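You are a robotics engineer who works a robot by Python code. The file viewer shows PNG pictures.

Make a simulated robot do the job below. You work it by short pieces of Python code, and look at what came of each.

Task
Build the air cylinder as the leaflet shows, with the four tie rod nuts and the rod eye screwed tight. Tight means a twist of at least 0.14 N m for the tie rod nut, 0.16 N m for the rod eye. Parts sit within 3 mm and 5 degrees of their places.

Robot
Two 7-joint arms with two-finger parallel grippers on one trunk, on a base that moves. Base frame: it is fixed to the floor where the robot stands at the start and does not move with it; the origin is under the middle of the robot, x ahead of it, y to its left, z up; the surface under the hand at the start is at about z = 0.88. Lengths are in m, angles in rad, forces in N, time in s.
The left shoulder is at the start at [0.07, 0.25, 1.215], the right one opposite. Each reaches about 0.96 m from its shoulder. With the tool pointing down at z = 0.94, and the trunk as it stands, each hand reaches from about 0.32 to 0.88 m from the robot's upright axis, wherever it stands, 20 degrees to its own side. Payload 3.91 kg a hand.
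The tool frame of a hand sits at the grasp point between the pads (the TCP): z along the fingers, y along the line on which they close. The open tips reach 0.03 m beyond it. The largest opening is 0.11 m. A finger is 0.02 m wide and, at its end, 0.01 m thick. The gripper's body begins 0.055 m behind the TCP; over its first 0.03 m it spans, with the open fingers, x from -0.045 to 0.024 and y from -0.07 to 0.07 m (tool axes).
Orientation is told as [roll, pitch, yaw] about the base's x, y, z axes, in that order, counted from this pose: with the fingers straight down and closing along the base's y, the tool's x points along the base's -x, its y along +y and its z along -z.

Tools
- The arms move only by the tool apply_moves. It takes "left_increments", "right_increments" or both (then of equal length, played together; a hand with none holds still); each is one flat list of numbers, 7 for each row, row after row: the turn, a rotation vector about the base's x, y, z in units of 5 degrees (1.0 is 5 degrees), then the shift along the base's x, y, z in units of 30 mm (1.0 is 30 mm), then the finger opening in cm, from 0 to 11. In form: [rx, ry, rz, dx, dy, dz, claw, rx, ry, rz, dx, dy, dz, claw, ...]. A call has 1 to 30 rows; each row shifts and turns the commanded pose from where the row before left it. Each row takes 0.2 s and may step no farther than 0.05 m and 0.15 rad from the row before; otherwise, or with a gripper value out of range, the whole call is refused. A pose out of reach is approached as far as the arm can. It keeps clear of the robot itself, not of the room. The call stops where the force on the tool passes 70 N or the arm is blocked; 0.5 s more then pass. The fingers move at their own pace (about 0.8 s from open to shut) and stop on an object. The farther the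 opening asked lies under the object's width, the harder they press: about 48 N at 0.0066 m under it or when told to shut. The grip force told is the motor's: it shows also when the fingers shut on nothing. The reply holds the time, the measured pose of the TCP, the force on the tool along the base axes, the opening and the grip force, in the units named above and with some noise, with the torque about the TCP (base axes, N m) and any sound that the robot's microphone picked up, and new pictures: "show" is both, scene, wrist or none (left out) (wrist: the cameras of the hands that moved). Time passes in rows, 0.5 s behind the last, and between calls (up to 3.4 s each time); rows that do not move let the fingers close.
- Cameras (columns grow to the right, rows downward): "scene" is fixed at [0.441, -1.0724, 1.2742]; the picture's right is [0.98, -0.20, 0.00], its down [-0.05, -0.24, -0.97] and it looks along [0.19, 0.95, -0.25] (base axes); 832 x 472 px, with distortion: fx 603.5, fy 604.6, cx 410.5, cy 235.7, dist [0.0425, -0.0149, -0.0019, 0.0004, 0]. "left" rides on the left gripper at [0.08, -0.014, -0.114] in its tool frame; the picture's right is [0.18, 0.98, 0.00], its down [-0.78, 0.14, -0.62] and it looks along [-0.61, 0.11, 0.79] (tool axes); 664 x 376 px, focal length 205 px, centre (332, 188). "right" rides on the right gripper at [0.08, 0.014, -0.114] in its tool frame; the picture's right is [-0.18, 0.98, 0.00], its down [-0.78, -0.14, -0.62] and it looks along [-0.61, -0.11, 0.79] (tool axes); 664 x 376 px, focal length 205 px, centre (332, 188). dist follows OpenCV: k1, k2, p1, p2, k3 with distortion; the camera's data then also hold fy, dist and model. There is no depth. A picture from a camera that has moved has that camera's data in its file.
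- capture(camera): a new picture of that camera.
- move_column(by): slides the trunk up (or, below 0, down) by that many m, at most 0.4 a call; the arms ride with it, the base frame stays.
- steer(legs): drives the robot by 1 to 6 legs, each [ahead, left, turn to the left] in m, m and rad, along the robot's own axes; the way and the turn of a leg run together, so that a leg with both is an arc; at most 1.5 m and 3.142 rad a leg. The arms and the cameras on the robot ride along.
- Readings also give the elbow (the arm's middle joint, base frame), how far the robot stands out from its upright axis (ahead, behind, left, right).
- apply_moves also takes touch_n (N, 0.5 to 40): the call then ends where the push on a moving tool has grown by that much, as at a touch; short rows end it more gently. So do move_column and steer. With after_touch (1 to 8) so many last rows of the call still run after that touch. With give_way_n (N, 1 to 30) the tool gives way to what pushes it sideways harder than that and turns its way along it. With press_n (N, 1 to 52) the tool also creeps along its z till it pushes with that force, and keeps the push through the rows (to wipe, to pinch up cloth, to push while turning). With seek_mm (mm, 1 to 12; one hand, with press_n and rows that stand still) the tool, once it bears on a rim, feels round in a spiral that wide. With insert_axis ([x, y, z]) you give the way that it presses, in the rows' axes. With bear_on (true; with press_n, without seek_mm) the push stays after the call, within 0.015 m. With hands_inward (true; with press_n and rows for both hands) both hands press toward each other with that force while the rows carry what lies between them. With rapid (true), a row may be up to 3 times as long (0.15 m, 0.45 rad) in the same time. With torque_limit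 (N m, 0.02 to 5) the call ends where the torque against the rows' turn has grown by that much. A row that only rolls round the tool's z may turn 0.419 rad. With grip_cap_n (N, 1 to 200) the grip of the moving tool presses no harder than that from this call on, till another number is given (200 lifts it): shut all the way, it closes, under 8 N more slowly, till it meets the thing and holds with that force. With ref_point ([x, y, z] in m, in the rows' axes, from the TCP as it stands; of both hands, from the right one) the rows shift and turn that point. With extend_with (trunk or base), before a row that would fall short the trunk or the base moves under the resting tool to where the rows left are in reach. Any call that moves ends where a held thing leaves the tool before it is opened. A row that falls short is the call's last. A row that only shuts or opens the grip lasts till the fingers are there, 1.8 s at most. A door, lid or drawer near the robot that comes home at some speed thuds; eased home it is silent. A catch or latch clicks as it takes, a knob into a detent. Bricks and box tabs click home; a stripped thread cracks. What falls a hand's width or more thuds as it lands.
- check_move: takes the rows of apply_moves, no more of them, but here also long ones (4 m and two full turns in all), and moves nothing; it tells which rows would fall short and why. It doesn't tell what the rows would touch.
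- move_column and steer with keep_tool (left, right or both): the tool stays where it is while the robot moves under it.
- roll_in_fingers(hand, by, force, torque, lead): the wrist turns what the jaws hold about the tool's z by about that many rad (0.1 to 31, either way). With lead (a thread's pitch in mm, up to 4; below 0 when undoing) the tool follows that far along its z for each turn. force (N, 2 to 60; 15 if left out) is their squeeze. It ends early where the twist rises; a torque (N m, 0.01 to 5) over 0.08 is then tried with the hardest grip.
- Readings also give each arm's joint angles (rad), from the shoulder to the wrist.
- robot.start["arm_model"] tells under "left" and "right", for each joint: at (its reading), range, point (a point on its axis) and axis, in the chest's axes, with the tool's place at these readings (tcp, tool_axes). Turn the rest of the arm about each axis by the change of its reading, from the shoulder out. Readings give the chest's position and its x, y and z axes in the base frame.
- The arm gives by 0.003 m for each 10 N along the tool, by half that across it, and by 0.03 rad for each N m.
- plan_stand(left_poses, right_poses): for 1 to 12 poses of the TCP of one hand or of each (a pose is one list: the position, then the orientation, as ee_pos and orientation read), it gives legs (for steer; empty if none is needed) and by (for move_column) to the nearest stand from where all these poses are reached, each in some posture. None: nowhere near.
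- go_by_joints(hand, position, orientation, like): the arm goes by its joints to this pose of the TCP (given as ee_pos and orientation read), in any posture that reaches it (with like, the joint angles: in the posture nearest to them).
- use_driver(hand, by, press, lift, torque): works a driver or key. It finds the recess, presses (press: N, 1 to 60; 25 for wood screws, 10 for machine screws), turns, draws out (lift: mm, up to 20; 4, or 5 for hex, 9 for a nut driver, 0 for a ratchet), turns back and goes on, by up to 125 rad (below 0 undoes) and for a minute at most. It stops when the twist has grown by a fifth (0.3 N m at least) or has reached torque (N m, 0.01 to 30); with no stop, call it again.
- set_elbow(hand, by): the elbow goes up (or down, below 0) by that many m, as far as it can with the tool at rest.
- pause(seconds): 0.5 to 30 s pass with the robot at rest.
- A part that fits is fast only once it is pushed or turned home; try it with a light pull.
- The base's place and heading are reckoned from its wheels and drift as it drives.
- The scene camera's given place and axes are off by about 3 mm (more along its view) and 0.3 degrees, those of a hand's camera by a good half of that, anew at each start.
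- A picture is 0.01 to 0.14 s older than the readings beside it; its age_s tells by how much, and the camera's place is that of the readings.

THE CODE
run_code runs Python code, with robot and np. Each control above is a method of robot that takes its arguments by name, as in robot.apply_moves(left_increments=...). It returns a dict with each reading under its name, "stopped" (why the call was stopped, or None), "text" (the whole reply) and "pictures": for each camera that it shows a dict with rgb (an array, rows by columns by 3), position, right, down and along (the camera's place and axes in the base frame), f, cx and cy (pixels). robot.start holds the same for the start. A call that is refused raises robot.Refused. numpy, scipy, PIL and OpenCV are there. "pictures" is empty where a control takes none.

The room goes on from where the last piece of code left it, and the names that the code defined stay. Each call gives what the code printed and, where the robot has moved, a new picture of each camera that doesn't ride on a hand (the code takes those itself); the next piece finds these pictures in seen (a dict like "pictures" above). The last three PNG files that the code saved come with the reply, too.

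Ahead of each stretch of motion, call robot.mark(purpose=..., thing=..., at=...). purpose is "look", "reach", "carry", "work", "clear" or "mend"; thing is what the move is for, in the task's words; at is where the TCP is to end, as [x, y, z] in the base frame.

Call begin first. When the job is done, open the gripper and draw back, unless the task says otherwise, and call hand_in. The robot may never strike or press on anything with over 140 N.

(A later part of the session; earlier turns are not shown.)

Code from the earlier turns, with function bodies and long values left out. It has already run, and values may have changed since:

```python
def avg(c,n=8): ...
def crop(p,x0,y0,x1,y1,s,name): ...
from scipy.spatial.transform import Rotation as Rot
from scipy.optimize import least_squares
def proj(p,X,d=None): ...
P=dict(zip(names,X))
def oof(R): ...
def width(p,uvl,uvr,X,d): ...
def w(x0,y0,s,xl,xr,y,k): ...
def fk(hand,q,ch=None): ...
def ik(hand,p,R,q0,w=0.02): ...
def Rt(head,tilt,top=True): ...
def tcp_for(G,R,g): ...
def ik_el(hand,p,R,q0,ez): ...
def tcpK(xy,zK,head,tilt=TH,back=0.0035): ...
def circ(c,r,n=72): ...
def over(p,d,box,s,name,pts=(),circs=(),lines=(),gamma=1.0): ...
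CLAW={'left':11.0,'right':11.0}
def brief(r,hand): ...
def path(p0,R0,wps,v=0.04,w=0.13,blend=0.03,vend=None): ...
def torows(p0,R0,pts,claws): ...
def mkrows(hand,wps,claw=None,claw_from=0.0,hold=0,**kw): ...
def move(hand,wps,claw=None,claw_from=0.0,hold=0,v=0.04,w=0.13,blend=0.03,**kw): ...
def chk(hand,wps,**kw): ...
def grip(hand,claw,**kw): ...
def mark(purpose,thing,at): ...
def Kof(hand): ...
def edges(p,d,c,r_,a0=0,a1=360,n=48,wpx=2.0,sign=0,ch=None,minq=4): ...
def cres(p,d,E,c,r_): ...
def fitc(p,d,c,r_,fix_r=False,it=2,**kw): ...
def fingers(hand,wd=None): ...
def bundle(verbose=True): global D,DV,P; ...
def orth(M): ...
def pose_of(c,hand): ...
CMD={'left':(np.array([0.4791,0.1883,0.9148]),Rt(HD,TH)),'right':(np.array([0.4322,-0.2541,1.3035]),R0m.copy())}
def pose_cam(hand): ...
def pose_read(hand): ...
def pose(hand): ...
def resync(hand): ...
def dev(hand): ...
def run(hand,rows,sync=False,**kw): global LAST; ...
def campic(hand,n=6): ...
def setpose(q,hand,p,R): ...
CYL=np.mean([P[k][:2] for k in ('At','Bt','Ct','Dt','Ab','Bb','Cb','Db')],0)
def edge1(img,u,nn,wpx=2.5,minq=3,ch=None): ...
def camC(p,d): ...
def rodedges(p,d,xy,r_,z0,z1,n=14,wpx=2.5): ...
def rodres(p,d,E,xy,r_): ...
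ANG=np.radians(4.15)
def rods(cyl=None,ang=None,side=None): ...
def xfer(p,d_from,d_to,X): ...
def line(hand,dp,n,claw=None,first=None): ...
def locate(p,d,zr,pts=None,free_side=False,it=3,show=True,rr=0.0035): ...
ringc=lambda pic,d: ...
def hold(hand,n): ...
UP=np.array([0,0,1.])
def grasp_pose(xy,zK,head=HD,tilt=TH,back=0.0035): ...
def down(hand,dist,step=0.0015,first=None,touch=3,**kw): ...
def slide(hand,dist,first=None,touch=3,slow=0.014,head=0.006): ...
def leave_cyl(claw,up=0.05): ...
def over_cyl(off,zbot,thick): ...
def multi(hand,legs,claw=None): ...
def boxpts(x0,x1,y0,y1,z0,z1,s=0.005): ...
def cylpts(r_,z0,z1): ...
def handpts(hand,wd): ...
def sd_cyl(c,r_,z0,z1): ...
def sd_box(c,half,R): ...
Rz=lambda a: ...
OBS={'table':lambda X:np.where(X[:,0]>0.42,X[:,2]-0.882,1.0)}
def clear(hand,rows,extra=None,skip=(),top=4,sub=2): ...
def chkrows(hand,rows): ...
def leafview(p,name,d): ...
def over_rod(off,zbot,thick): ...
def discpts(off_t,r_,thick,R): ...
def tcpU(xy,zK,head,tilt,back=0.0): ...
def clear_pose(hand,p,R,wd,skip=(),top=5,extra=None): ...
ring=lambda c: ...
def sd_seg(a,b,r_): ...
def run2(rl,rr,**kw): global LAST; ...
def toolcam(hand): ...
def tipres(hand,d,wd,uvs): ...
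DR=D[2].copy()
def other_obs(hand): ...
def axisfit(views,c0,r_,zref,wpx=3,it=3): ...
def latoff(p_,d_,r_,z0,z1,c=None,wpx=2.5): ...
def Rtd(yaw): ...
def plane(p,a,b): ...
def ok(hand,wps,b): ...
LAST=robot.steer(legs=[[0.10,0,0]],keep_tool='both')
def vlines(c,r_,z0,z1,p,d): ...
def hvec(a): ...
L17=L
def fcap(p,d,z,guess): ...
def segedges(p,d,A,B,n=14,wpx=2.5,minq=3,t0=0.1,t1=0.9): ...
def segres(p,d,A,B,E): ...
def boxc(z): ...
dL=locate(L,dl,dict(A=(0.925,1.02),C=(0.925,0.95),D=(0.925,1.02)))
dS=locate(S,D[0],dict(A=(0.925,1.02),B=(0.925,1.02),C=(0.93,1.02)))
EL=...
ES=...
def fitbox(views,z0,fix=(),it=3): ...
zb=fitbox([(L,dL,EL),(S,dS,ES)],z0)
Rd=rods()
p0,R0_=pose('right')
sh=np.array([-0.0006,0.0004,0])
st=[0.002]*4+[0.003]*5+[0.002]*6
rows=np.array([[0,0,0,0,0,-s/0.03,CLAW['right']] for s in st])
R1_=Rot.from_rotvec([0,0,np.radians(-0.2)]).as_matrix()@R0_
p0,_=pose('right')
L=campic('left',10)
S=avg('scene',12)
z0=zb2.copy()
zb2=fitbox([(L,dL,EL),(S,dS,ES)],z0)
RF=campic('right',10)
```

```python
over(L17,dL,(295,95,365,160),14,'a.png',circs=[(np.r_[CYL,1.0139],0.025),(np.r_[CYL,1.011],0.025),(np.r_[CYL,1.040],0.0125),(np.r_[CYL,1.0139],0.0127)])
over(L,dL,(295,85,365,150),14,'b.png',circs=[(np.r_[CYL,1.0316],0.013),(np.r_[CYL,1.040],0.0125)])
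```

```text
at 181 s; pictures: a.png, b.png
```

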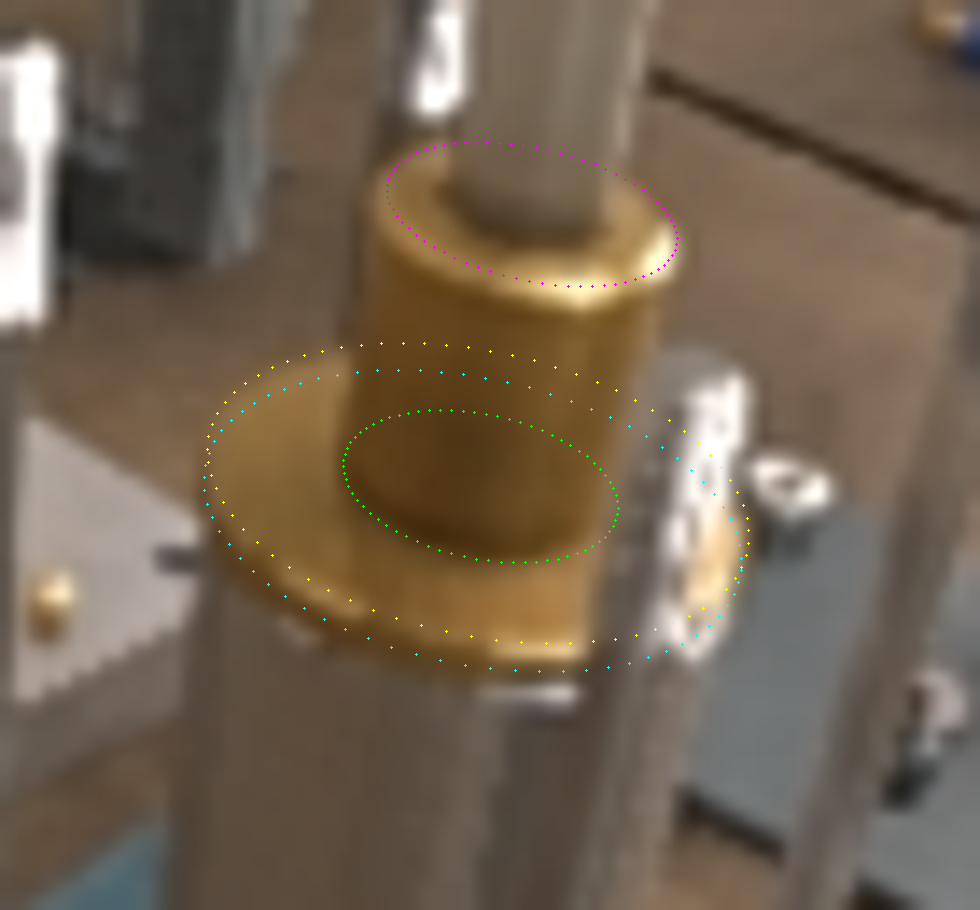

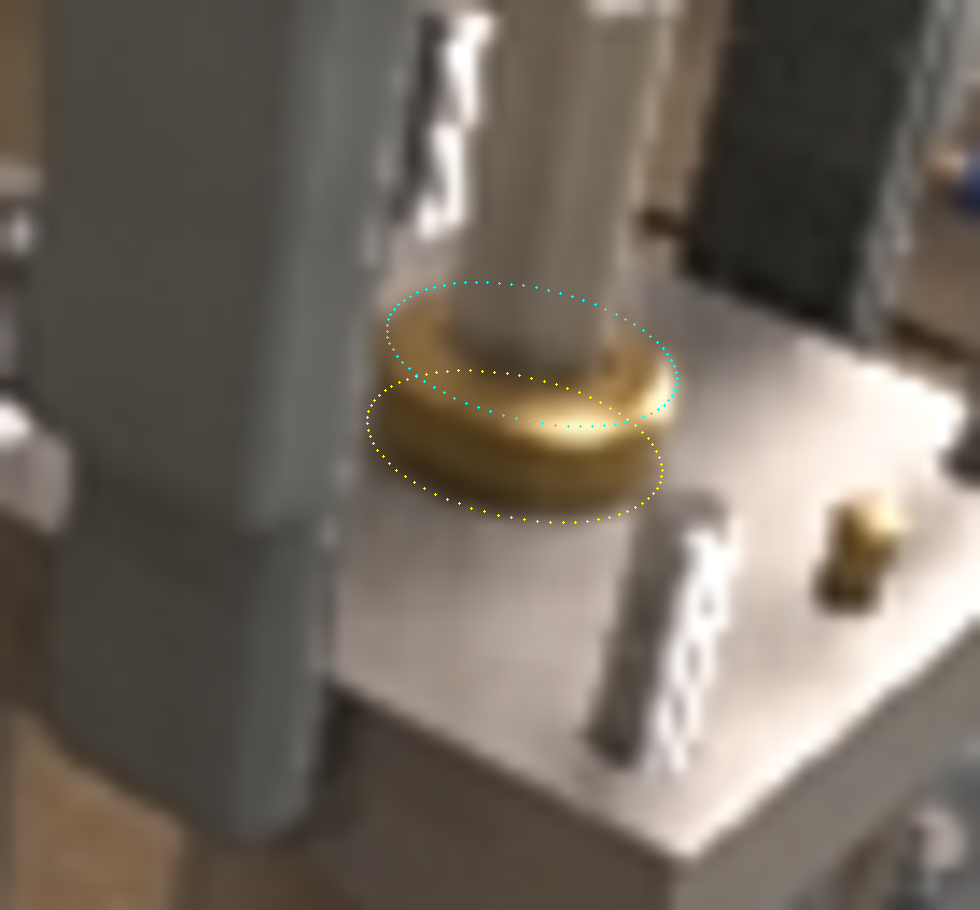

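```python
ZCAP=1.0316; ZROD=1.051
Rz=lambda a:Rot.from_rotvec([0,0,a]).as_matrix()
OBS['frontcap']=sd_box(np.r_[CYL,1.0228],[0.0427,0.0427,0.0089],Rz(ANG))
PORT2=CYL+Rz(ANG)[:2,:2]@np.array([-0.033,0]); OBS['port2']=sd_cyl(PORT2,0.003,1.03,1.041)
OBS['gland']=sd_cyl(CYL,0.0128,1.0,1.040)
for k in 'ABCD': OBS['tie'+k]=sd_cyl(Rd[k],0.004,0.91,ZROD)
p0,R0_=pose('right')
YW=4.15
ph=np.r_[P['w2'][:2],0.9007+0.012+0.03]
mark('clear','front cap',np.r_[p0[:2],1.13])
rows=np.array([[0,0,0,0,0,0.003/0.03,CLAW['right']],[0,0,0,0,0,0,9.5],[0,0,0,0,0,0,9.5]])
run('right',rows)
wps=[(np.r_[p0[:2],1.145],None),(np.array([0.57,-0.27,1.13]),Rtd(YW)),(ph+UP*0.06,None),(ph,None)]
rows=mkrows('right',wps,claw=3.0,claw_from=0.45,blend=0.035); clear('right',rows); chkrows('right',rows)
mark('reach','washer',ph)
run('right',rows)
RF=campic('right',10)
def fitw(p,c,d=None,r=0.01025):
    d=DR if d is None else d
    c1,r1=fitc(p,d,c,r,wpx=3.5,it=3,minq=1.0); c2,r2=fitc(p,d,c1,0.0042,wpx=2,it=2,minq=1.0); return c1,r1,c2,r2
c1,r1,c2,r2=fitw(RF,P['w2'])
over(RF,DR,(260,90,420,220),7,'a.png',circs=[(c1,r1),(c2,r2)],lines=fingers('right'),gamma=0.7)
```

```text
t=181.5 stop=None right p=[ 0.593  -0.1173  1.0461] o=[-0.001  0.003  0.069] F=[0.1, 0.0, -0.2] T=[0.0, -0.01, 0.0] w=0.0955 gf=0.1 q=[ 1.79  0.64 -1.77  2.03 -1.44  1.44 -1.85] el=[ 0.5  -0.47  1.29]
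   > right joints allow a turn about the tool's z of: [4.887, -1.047]
   cmd [ 0.5943 -0.1169  1.0469] cam-cmd [-0.9  1.3 -1.6] [-2.  2.  0.] read-cmd [-1.3 -0.4 -0.8] [-1.  3. -1.]
clearance: [(('tip', 'frontcap'), np.float64(5.9), 0), (('finger', 'frontcap'), np.float64(21.0), 0), (('finger', 'tieA'), np.float64(22.5), 0), (('finger', 'tieC'), np.float64(22.9), 0)] of 13
every row is in reach
t=184.6 stop=None right p=[ 0.5595 -0.2913  0.943 ] o=[-0.001  0.003  0.07 ] F=[-0.3, 0.9, -0.2] T=[-0.02, -0.01, -0.01] w=0.0297 gf=0.1 q=[ 1.64  1.09 -1.89  2.16 -1.7   1.34 -2.14] el=[ 0.37 -0.6   1.22]
   > right joints allow a turn about the tool's z of: [5.061, -0.873]
   cmd [ 0.5619 -0.2893  0.9427] cam-cmd [-0.7 -2.  -1. ] [-2.  4. -3.] read-cmd [-2.4 -2.   0.3] [-1.  3. -2.]
fit [ 0.5612 -0.2864  0.9007] dia 22.66 n 47 med res mm 0.295
fit [ 0.5618 -0.2875  0.9007] dia 5.4 n 48 med res mm 0.06
at 185 s; pictures: scene, a.png
```

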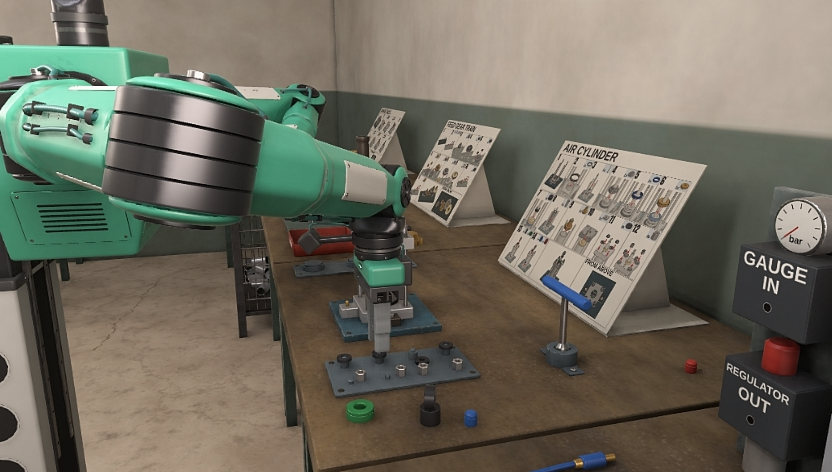

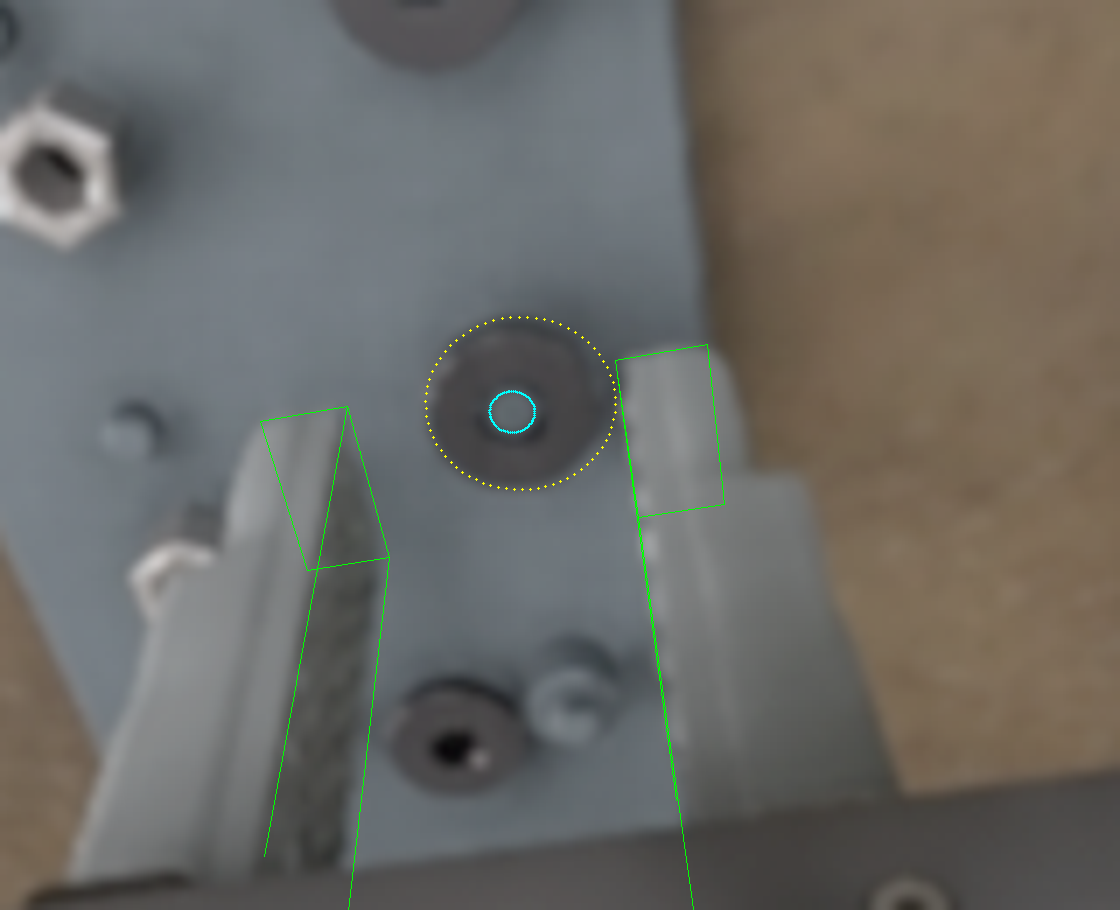

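```python
def enh(p,box,s,name,circs=(),lines=(),pts=(),d=None):
    q=dict(p); x0,y0,x1,y1=[int(v) for v in box]; a=p['rgbf']; sub=a[max(y0,0):y1,max(x0,0):x1]; lo,hi=np.percentile(sub,0.5),np.percentile(sub,97)
    q['rgb']=(np.clip((a-lo)/(hi-lo),0,1)**0.75*255).astype(np.uint8)
    return over(q,DR if d is None else d,box,s,name,circs=circs,lines=lines,pts=pts)
c1,r1=fitc(RF,DR,c2,0.0105,a0=-125,a1=60,wpx=2.5,minq=1)
enh(RF,(305,120,365,175),16,'a.png',circs=[(c1,r1),(c1,0.0043)])
```

```text
fit [ 0.5625 -0.2874  0.9007] dia 20.1 n 48 med res mm 0.092
at 185 s; pictures: a.png
```

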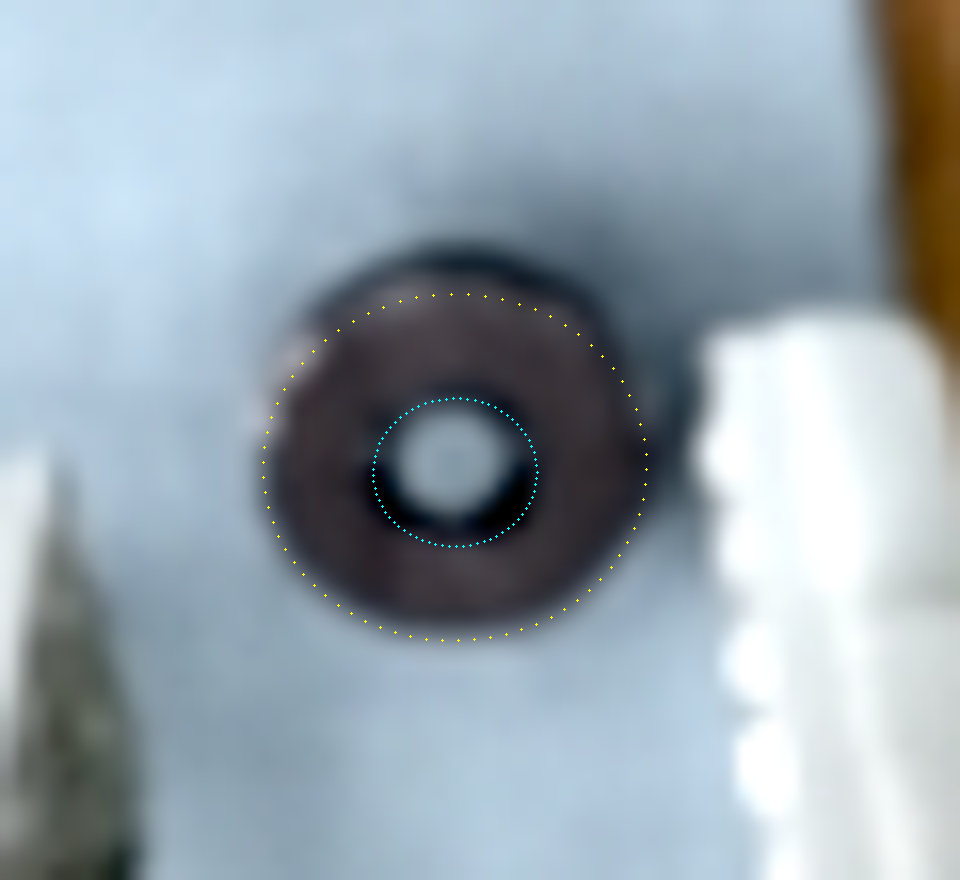

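```python
pg=np.array([0.5623,-0.2874,0.9257]); mark('reach','washer',pg)
p0,_=pose('right')
move('right',[(np.r_[pg[:2],p0[2]-0.006],None),(pg,None)],v=0.012,blend=0.004)
grip('right',1.2,grip_cap_n=20)
RF=campic('right',10); RW0=RF
c1,r1=fitc(RF,DR,np.r_[pg[:2],0.9007],0.010,a0=-60,a1=60,wpx=2.5,minq=1,fix_r=True)
c2,r2=fitc(RF,DR,c1,0.003,wpx=2,minq=1)
enh(RF,(295,120,375,190),12,'a.png',circs=[(c1,r1),(c1,0.0043)],lines=fingers('right'))
L=campic('left',6); crop(L,350,100,470,200,8,'b.png')
```

```text
t=185.8 stop=None right p=[ 0.5614 -0.287   0.9249] o=[-0.001  0.003  0.07 ] F=[-0.4, 0.2, -0.2] T=[-0.03, 0.0, -0.01] w=0.0297 gf=0.1 q=[ 1.6   1.08 -1.9   2.15 -1.73  1.31 -2.13] el=[ 0.38 -0.59  1.22]
   > right joints allow a turn about the tool's z of: [5.061, -0.873]
   cmd [ 0.5623 -0.2874  0.9257] cam-cmd [ 0.1  0.8 -0.2] [-3.  2. -0.] read-cmd [-0.9  0.4 -0.8] [-1.  3. -2.]
t=186.7 stop=None right p=[ 0.5599 -0.2884  0.9251] o=[0.    0.002 0.071] F=[1.1, -0.5, -0.2] T=[0.02, -0.02, -0.02] w=0.0201 gf=18.3 q=[ 1.6   1.08 -1.9   2.15 -1.73  1.31 -2.12] el=[ 0.37 -0.59  1.21]
   > right joints allow a turn about the tool's z of: [5.061, -0.873]
   cmd [ 0.5623 -0.2874  0.9257] cam-cmd [-1.1  1.  -0.9] [-2. -1.  1.] read-cmd [-2.4 -1.  -0.6] [-0.  2. -1.]
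fit [ 0.5618 -0.2873  0.9007] dia 20.0 n 46 med res mm 0.086
fit [ 0.5613 -0.2882  0.9007] dia 5.71 n 48 med res mm 0.339
at 187 s; pictures: scene, a.png, b.png
```

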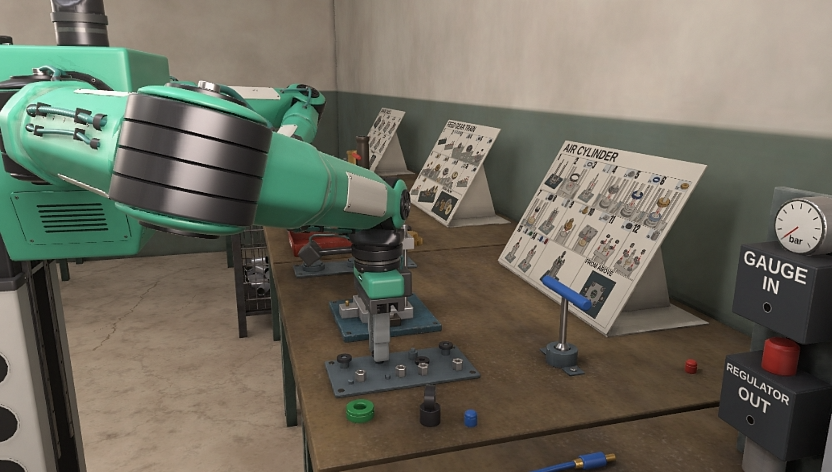

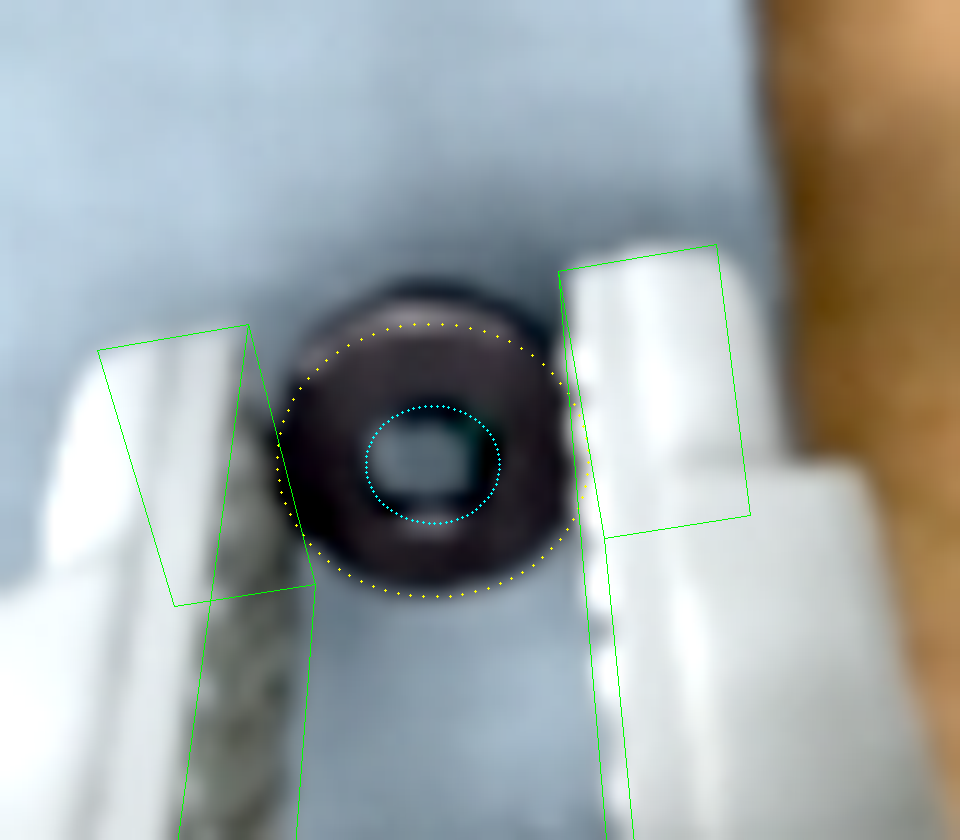

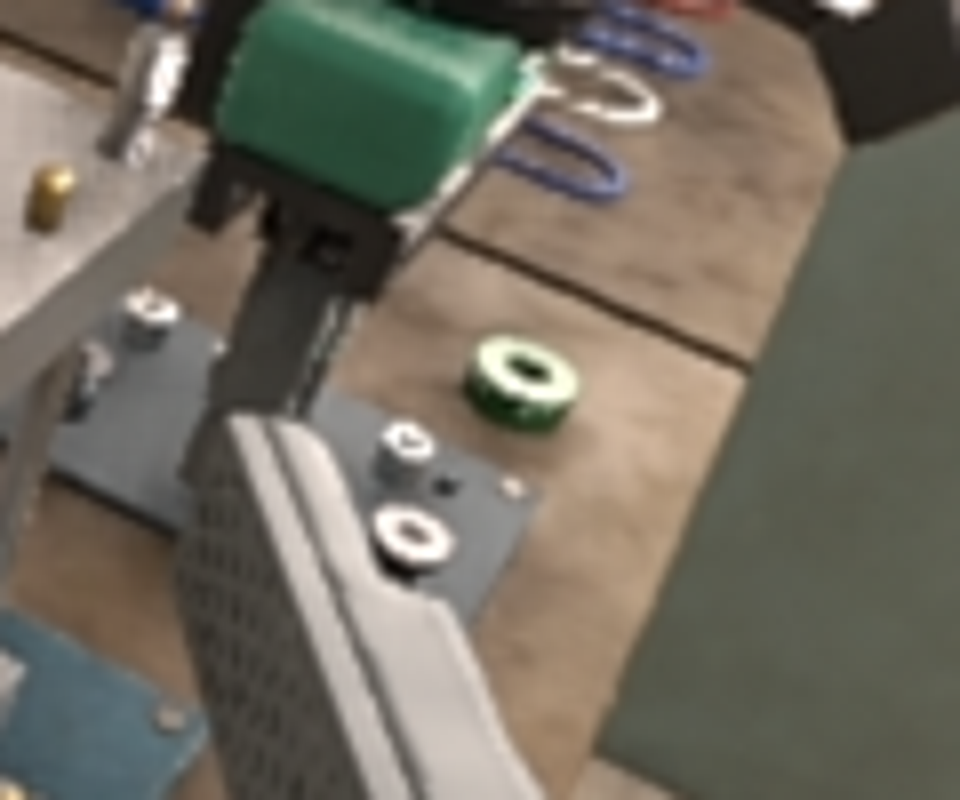

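```python
loadW=np.array([[0.0103*np.cos(a),0.0103*np.sin(a),z] for a in np.linspace(0,6.28,20) for z in (0.025,0.029)])
def to_rod(k,off,ztcp,yaw=YW,load=loadW,thing='washer',claw=None):
    p0,_=pose('right'); pt=np.r_[Rd[k]-off[:2],ztcp]
    zt=ztcp+0.022
    if k in 'AB': wps=[(p0+UP*0.05,None),(np.r_[pt[0],pt[1]-0.062,zt-0.012],Rtd(yaw)),(np.r_[pt[:2],zt+0.008],None),(pt,None)]
    else:
        sx=-1 if k=='C' else 1
        wps=[(p0+UP*0.05,None),(np.r_[pt[0]+sx*0.004,-0.215,zt-0.004],Rtd(yaw)),(np.r_[pt[0]+sx*0.004,-0.15,zt+0.012],None),(np.r_[pt[:2],zt+0.008],None),(pt,None)]
    rows=mkrows('right',wps,v=0.036,blend=0.022); clear('right',rows,extra=load,skip=('table','tray'))
    return rows,pt
rows,pt=to_rod('A',np.array([-0.0005,-0.0002]),1.084)
mark('carry','washer',pt); run('right',rows)
RF=campic('right',10); L=campic('left',10); S=avg('scene',10)
o=boxc(np.r_[CYL,ZCAP,ANG,0.0853,0.0177])
over(RF,DR,(270,80,470,230),5.5,'a.png',lines=[[o['At'],o['Ct'],o['Dt'],o['Bt'],o['At']]],circs=[(np.r_[Rd[k],ZROD],0.004) for k in 'BCD']+[(np.r_[CYL,1.04],0.0125),(np.r_[PORT2,1.041],0.003)])
over(L,dL,(340,60,420,140),12,'b.png',circs=[(np.r_[Rd['A'],ZROD],0.004),(np.r_[Rd['A'],1.059],0.01)])
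over(S,dS,(350,190,400,250),14,'c.png',circs=[(np.r_[Rd['A'],ZROD],0.004),(np.r_[Rd['A'],1.059],0.01)])
```

```text
clearance: [(('load', 'tieA'), np.float64(7.0), 9), (('tip', 'tieA'), np.float64(7.5), 9), (('finger', 'rod'), np.float64(13.7), 9), (('tip', 'port2'), np.float64(15.1), 9)] of 10
t=189.1 stop=None right p=[ 0.5641 -0.1518  1.0841] o=[0.    0.003 0.071] F=[-0.2, -0.3, 0.0] T=[-0.02, 0.02, 0.02] w=0.0201 gf=18.2 q=[ 1.85  0.75 -1.71  2.13 -1.38  1.5  -1.85] el=[ 0.46 -0.51  1.3 ]
   > right joints allow a turn about the tool's z of: [5.061, -1.047]
   cmd [ 0.5656 -0.1508  1.084 ] cam-cmd [ 0.5  0.5 -1.3] [-1. -1. -2.] read-cmd [-1.5 -1.   0.1] [-0.  3. -1.]
at 189 s; pictures: scene, a.png, b.png, c.png
```

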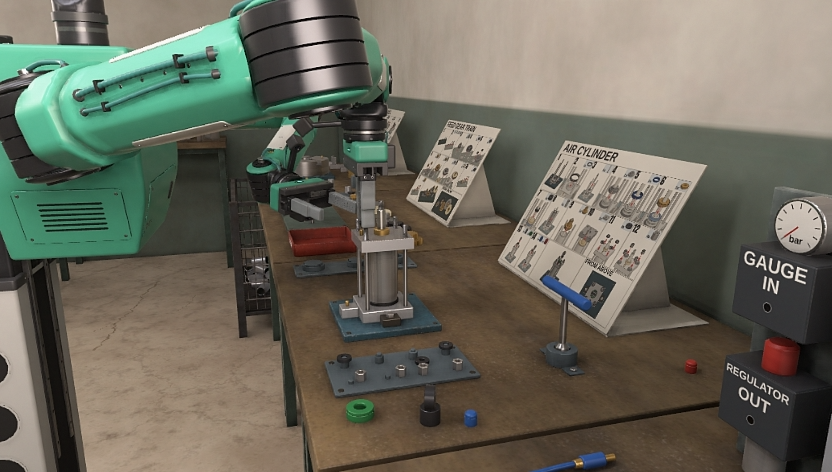

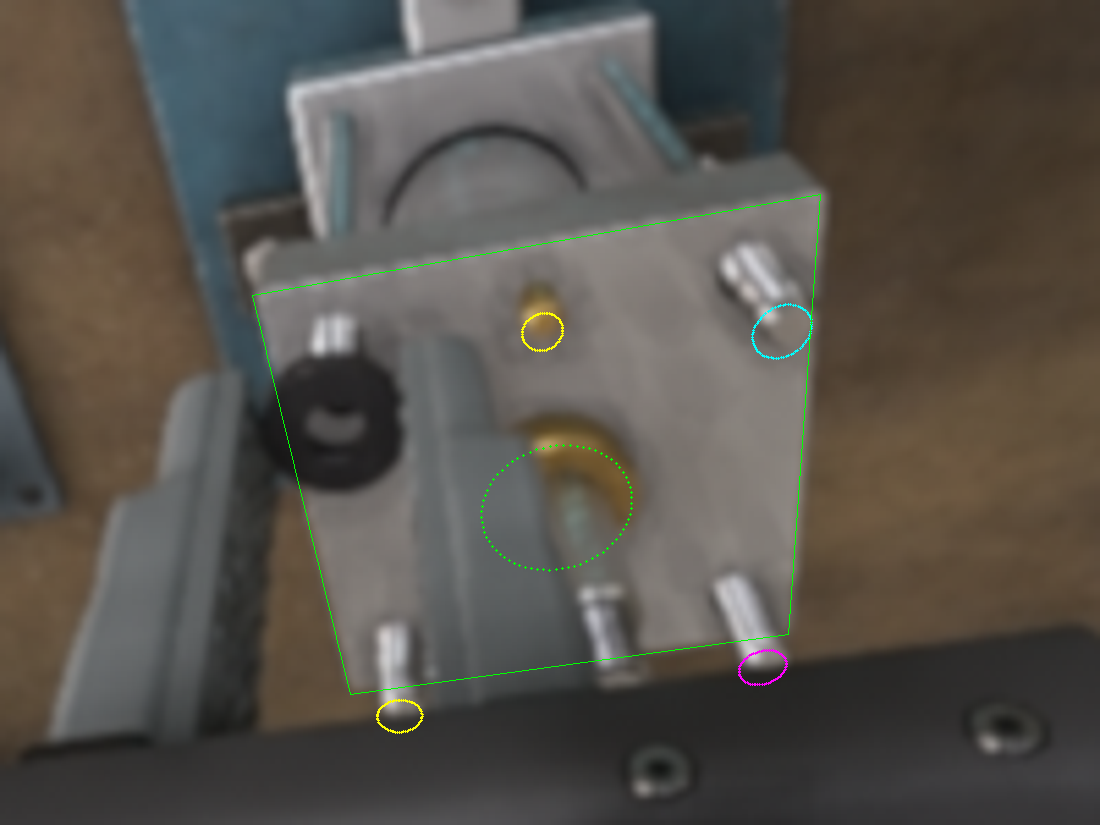

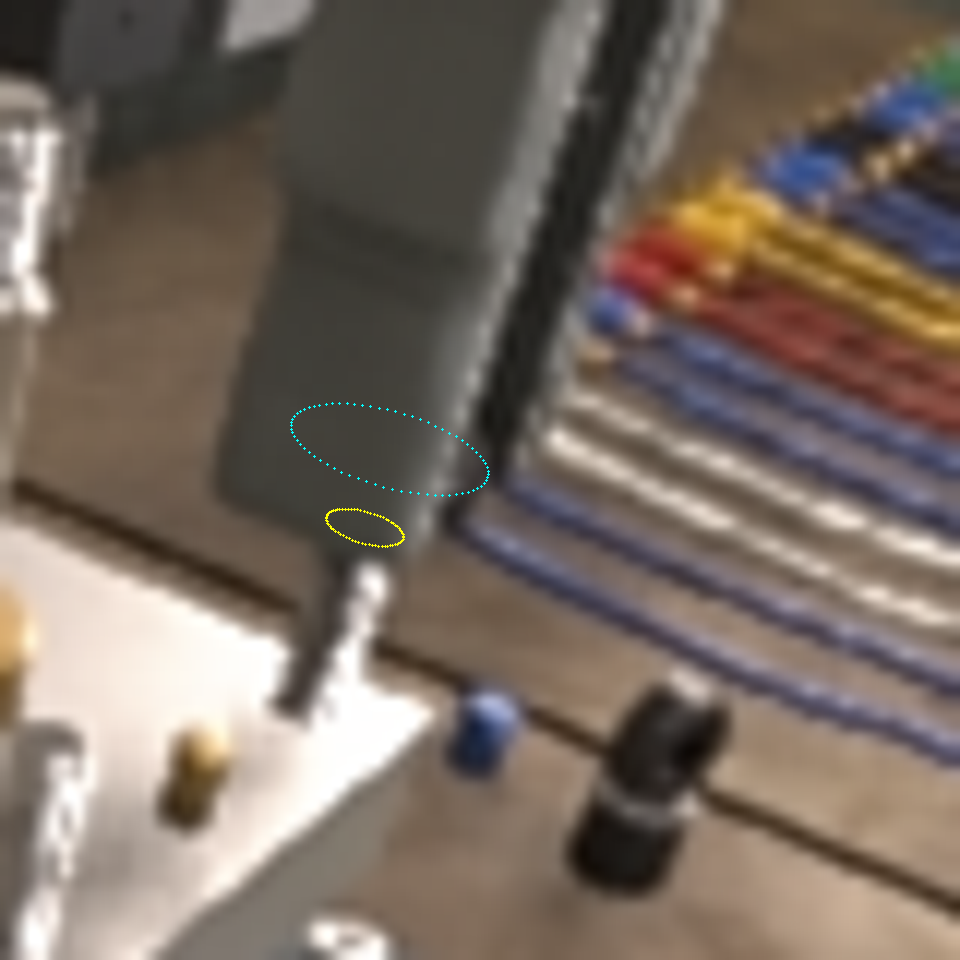

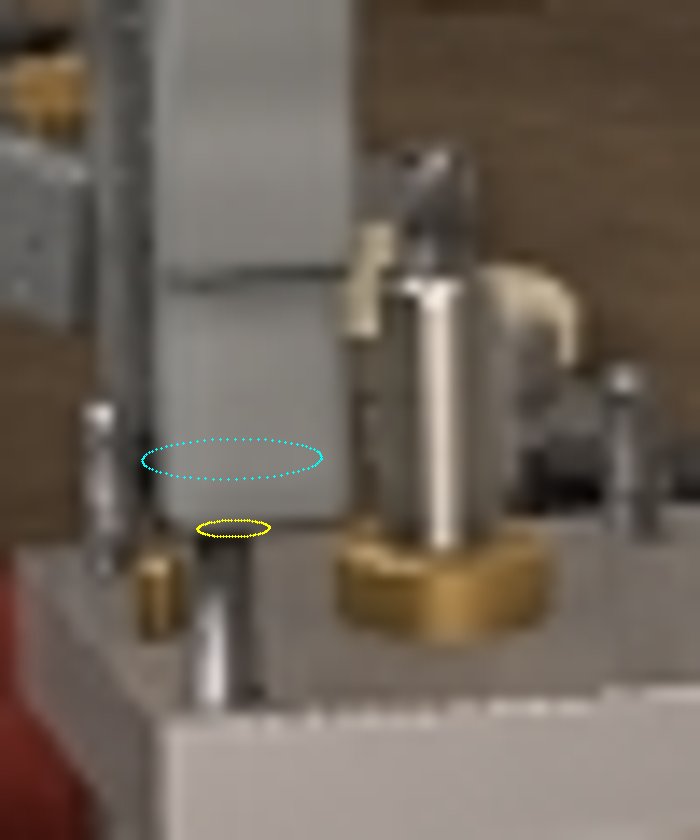

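```python
import cv2
def fmask(p,d,hand='right',extra=()):
    M=np.zeros(p['rgb'].shape[:2],np.uint8); P_,R_=p['tcp']; h=LAST[hand+'_grip_width']/2
    def add(X): cv2.fillConvexPoly(M,cv2.convexHull(np.round(proj(p,X,d)).astype(np.int32)),1)
    for s in (-1,1):
        add([P_+R_@np.array([x,s*y,z]) for x in (-.011,.011) for y in (h,h+.012) for z in (0.003,.03)])
        add([P_+R_@np.array([x,s*y,z]) for x in (-.011,.011) for y in (h,h+.02) for z in (-0.05,.003)])
    add([P_+R_@np.array([x,y,-0.055]) for x in (0.026,-0.024) for y in (-.07,.07)])
    for X in extra: add(X)
    return cv2.dilate(M,np.ones((7,7),np.uint8))
def capfit(p,d=None,extra=(),z0=None,show=None):
    d=DR if d is None else d; M=fmask(p,d,extra=list(extra)+[np.r_[circ(np.r_[Rd[k],ZCAP],0.006),circ(np.r_[Rd[k],ZROD+0.002],0.006)] for k in 'ABCD']+[np.r_[circ(np.r_[CYL,1.04],0.008),circ(np.r_[CYL,1.085],0.008)]])
    ed=[('At','Ct'),('Ct','Dt'),('At','Bt'),('Bt','Dt')]
    z=np.r_[CYL,ZCAP,ANG,0.0858,0.0177] if z0 is None else z0.copy()
    for i in range(3):
        o=boxc(z); EE=[]
        for a,b in ed:
            E=segedges(p,d,o[a],o[b],n=30,t0=0.05,t1=0.95,wpx=3.5 if i==0 else 2,minq=1.0)
            EE.append(np.array([e for e in E if 0<=e[1]<375 and not M[int(e[1]),int(e[0])]]).reshape(-1,2))
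        def f(q):
            o=boxc([q[0],q[1],ZCAP,q[2],q[3],0.0177]); return np.concatenate([segres(p,d,o[a],o[b],E)/0.25 for (a,b),E in zip(ed,EE)]+[[(q[3]-0.0858)/0.0002,(q[2]-ANG)/0.003]])
        s=least_squares(f,[z[0],z[1],z[3],z[4]],loss='soft_l1',x_scale=1e-3); q=s.x; z=np.r_[q[:2],ZCAP,q[2],q[3],0.0177]
    o=boxc(z); print('cap off',((z[:2]-CYL)*1000).round(2),'yaw',np.degrees(z[3]-ANG).round(2),'size',(z[4]*1000).round(2),[(len(E),round(float(np.median(abs(segres(p,d,o[a],o[b],E)))),2) if len(E) else None) for (a,b),E in zip(ed,EE)])
    return z,EE
p0,R0_=pose('right'); wc=p0+np.array([-0.0005,-0.0002,-0.025])
zc,EE=capfit(RF,extra=[circ(wc,0.012)])
zb3=fitbox([(L,dL,EL),(S,dS,ES)],zb2)
c1,r1=fitc(RF,DR,wc,0.010,a0=-60,a1=60,wpx=2.5,minq=1,fix_r=True)
c3,r3=fitc(RF,DR,wc-UP*0.004,0.010,a0=130,a1=230,wpx=2.5,minq=1,fix_r=True)
rk=rods(cyl=zc[:2])['A']
print('washer-rod',(c1[:2]-rk)*1000,(c3[:2]-rk)*1000)
print(latoff(RF,DR,0.004,1.033,1.042,c=rk))
o=boxc(zc)
im=enh(RF,(305,115,375,185),14,'a.png',circs=[(c1,r1),(c1,0.0043),(np.r_[rk,ZCAP],0.004),(np.r_[rk,ZROD],0.004)],lines=[[o['Ct'],o['At'],o['Bt']]])
```

```text
cap off [-0.84  0.41] yaw -0.12 size 85.38 [(30, 0.1), (18, 0.1), (16, 0.11), (0, None)]
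box off mm [0.02 0.58] top 1.0315 yaw-ANG deg -0.15 size [85.06 17.67] [[-0.17, -0.17, 0.09, -0.01, 0.04, -0.13, -0.03, None, -0.02, -0.11, 0.03], [0.18, -0.06, 0.09, 0.19, -0.14, 0.01, 0.17, 0.18, 0.28]]
fit [ 0.5649 -0.1507  1.059 ] dia 20.0 n 48 med res mm 0.006
fit [ 0.5645 -0.1506  1.055 ] dia 20.0 n 48 med res mm 0.154
washer-rod [ 0.6319 -0.0706] [ 0.2496 -0.0247]
(np.float64(0.49), np.float64(9.57), 9)
at 189 s; pictures: a.png
```

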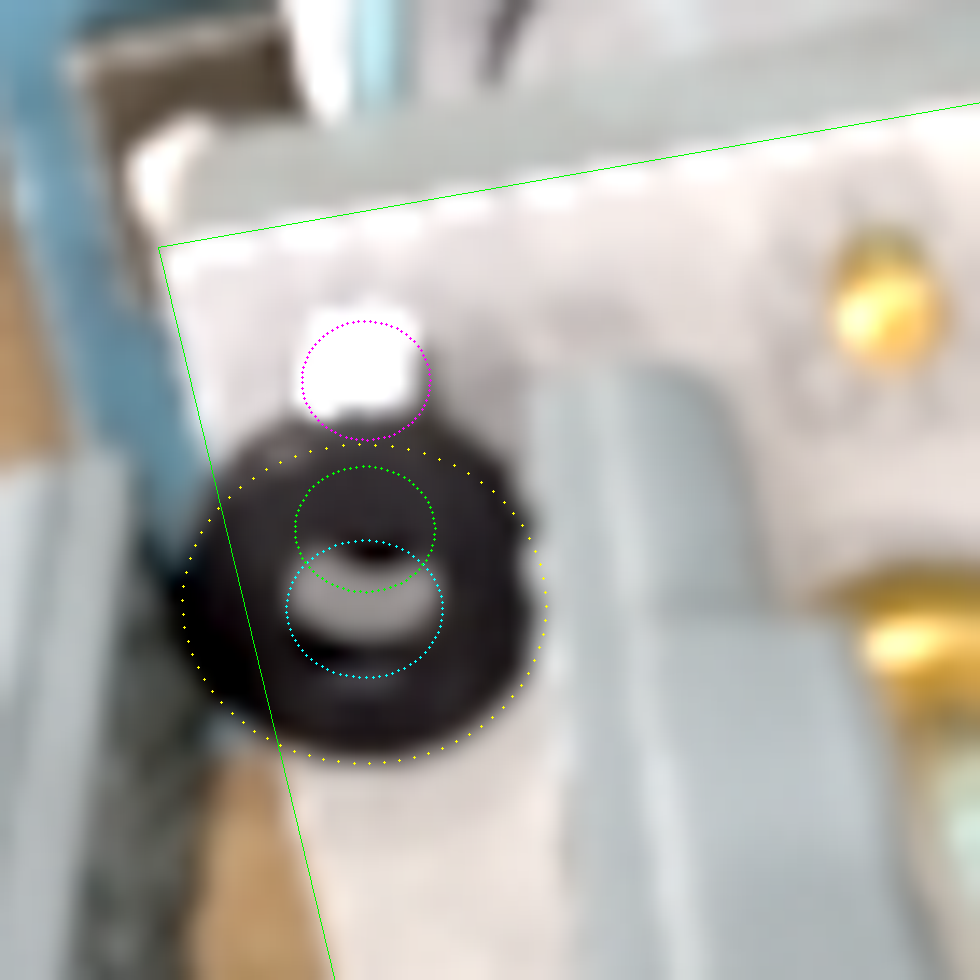

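```python
def lower(dist,sh,touch=7,fine=0.008,step=0.003,hand='right'):
    p0,R0_=pose(hand); nf=int(round(fine/0.0013)); n=max(1,int(np.ceil((dist-fine)/step)))
    st=[fine/nf]*nf+([(dist-fine)/n]*n if dist>fine+1e-6 else [])
    rows=np.array([[0,0,0,0,0,-s/0.03,CLAW[hand]] for s in st]); rows[0,3:5]=np.array(sh[:2])/0.03
    run(hand,rows,touch_n=touch)
    if LAST['stopped']: CMD[hand]=(np.r_[p0[:2]+np.array(sh[:2]),CMD[hand][0][2]],R0_)
    print('   went down',round((p0[2]-CMD[hand][0][2])*1000,1),'mm; cmd',CMD[hand][0])
p0,_=pose('right'); mark('carry','washer',p0-UP*0.021)
lower(0.021,[-0.0004,-0.0002])
RF=campic('right',6); crop(RF,280,90,420,220,6,'a.png')
L=campic('left',6); crop(L,330,60,420,150,10,'b.png')
```

```text
t=191.6 stop=None right p=[ 0.5648 -0.1494  1.0631] o=[0.    0.003 0.071] F=[0.7, -0.4, 1.0] T=[0.03, 0.02, 0.01] w=0.0201 gf=17.9 q=[ 1.81  0.75 -1.73  2.14 -1.42  1.48 -1.84] el=[ 0.47 -0.51  1.29]
   > right joints allow a turn about the tool's z of: [4.887, -1.047]
   cmd [ 0.5652 -0.151   1.063 ] cam-cmd [ 1.7  1.2 -1.7] [-2.  0. -2.] read-cmd [-0.4  1.6  0.1] [-0.  3. -1.]
   went down 21.0 mm; cmd [ 0.5652 -0.151   1.063 ]
at 192 s; pictures: scene, a.png, b.png
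```

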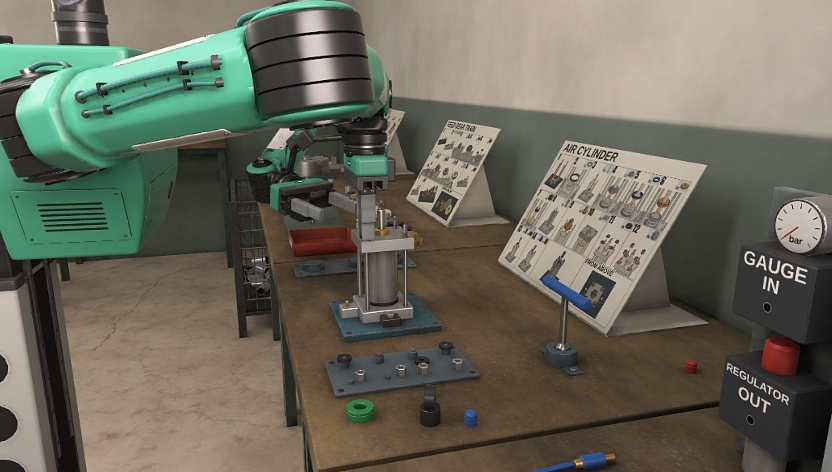

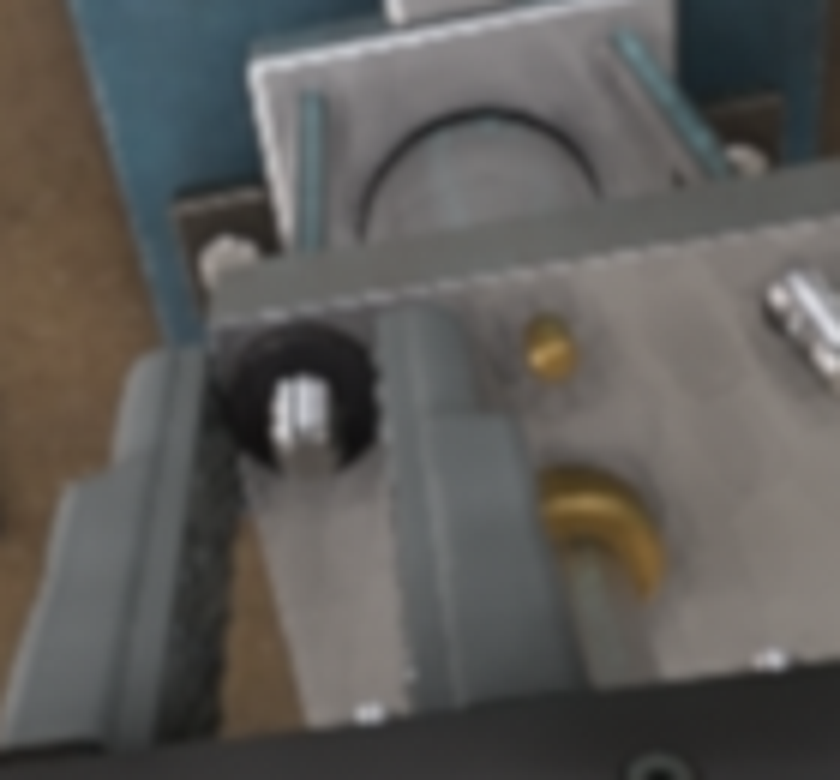

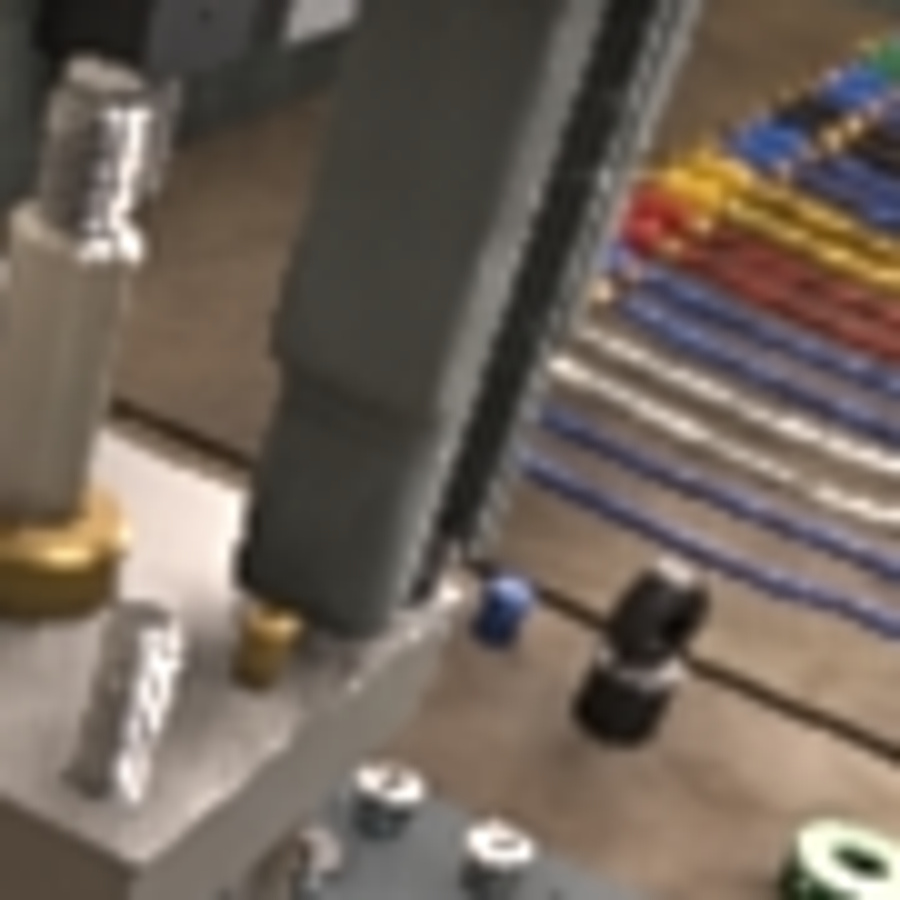

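```python
def from_rod(k,ph,yaw,claw,thing,prev='washer',open_to=2.6,ztop=1.098):
    p0,R0_=pose('right')
    if open_to is not None:
        mark('clear',prev,np.r_[p0[:2],ztop]); grip('right',open_to)
    wps=[(np.r_[p0[:2],ztop+0.006],None)]
    if k in 'CD':
        sx=-1 if k=='C' else 1; wps.append((np.array([p0[0]+sx*0.006,-0.15,ztop+0.016]),None))
    wps+=[(np.array([0.6*p0[0]+0.4*ph[0],-0.235,ztop-0.005]),None if k in 'CD' or abs(yaw-YW)<1 else Rtd((yaw+YW)/2)),(ph+UP*0.05,Rtd(yaw)),(ph,None)]
    rows=mkrows('right',wps,claw=claw,claw_from=0.4,v=0.038,blend=0.02); clear('right',rows,skip=('frontcap',))
    mark('reach',thing,ph); run('right',rows)
def see_washer(c):
    RF=campic('right',10); c=np.array(c,float); yaw=np.degrees(np.arctan2(-RF['tcp'][1][1,0],-RF['tcp'][1][0,0]))
    c1,r1=fitc(RF,DR,c,0.010,a0=yaw-125,a1=yaw+60,wpx=4,minq=1,it=3); c1,r1=fitc(RF,DR,c1,0.010,a0=yaw-125,a1=yaw+60,wpx=2,minq=1,fix_r=True)
    u,v=proj(RF,c1,DR)[0]; enh(RF,(u-45,v-35,u+45,v+35),11,'a.png',circs=[(c1,r1),(c1,0.0043)],lines=fingers('right')); return c1
ph=np.r_[P['w1'][:2]+[0.0004,0.001],0.9427]
from_rod('A',ph,YW,3.0,'washer')
cw=see_washer(np.r_[ph[:2],0.9007])
L=campic('left',6); crop(L,280,60,420,150,7,'b.png')
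```

```text
t=192.2 stop=None right p=[ 0.5654 -0.1528  1.0634] o=[-0.001  0.004  0.073] F=[-1.0, 0.3, 0.5] T=[0.01, 0.0, -0.01] w=0.0262 gf=0.2 q=[ 1.81  0.75 -1.73  2.14 -1.42  1.48 -1.84] el=[ 0.47 -0.51  1.29]
   > right joints allow a turn about the tool's z of: [4.887, -1.047]
   cmd [ 0.5652 -0.151   1.063 ] cam-cmd [-0.   0.2 -0.9] [-2.  1. -3.] read-cmd [ 0.2 -1.8  0.4] [-1.  4.  1.]
clearance: [(('tip', 'port2'), np.float64(4.8), 0), (('tip', 'tieA'), np.float64(10.2), 0), (('tip', 'gland'), np.float64(10.3), 0), (('finger', 'rod'), np.float64(13.8), 0)] of 10
t=195.4 stop=None right p=[ 0.512  -0.2938  0.942 ] o=[0.    0.002 0.073] F=[0.9, -0.2, 0.6] T=[-0.02, -0.02, 0.0] w=0.0296 gf=0.1 q=[ 1.63  1.18 -1.91  2.3  -1.75  1.35 -2.07] el=[ 0.34 -0.61  1.22]
   > right joints allow a turn about the tool's z of: [5.061, -0.873]
   cmd [ 0.5126 -0.2918  0.9427] cam-cmd [ 0.5 -1.7 -1.1] [ 0.  2. -1.] read-cmd [-0.6 -2.  -0.7] [-0.  2.  1.]
fit [ 0.5109 -0.2905  0.9007] dia 20.23 n 48 med res mm 0.048
fit [ 0.511  -0.2906  0.9007] dia 20.0 n 48 med res mm 0.083
at 195 s; pictures: scene, a.png, b.png
```

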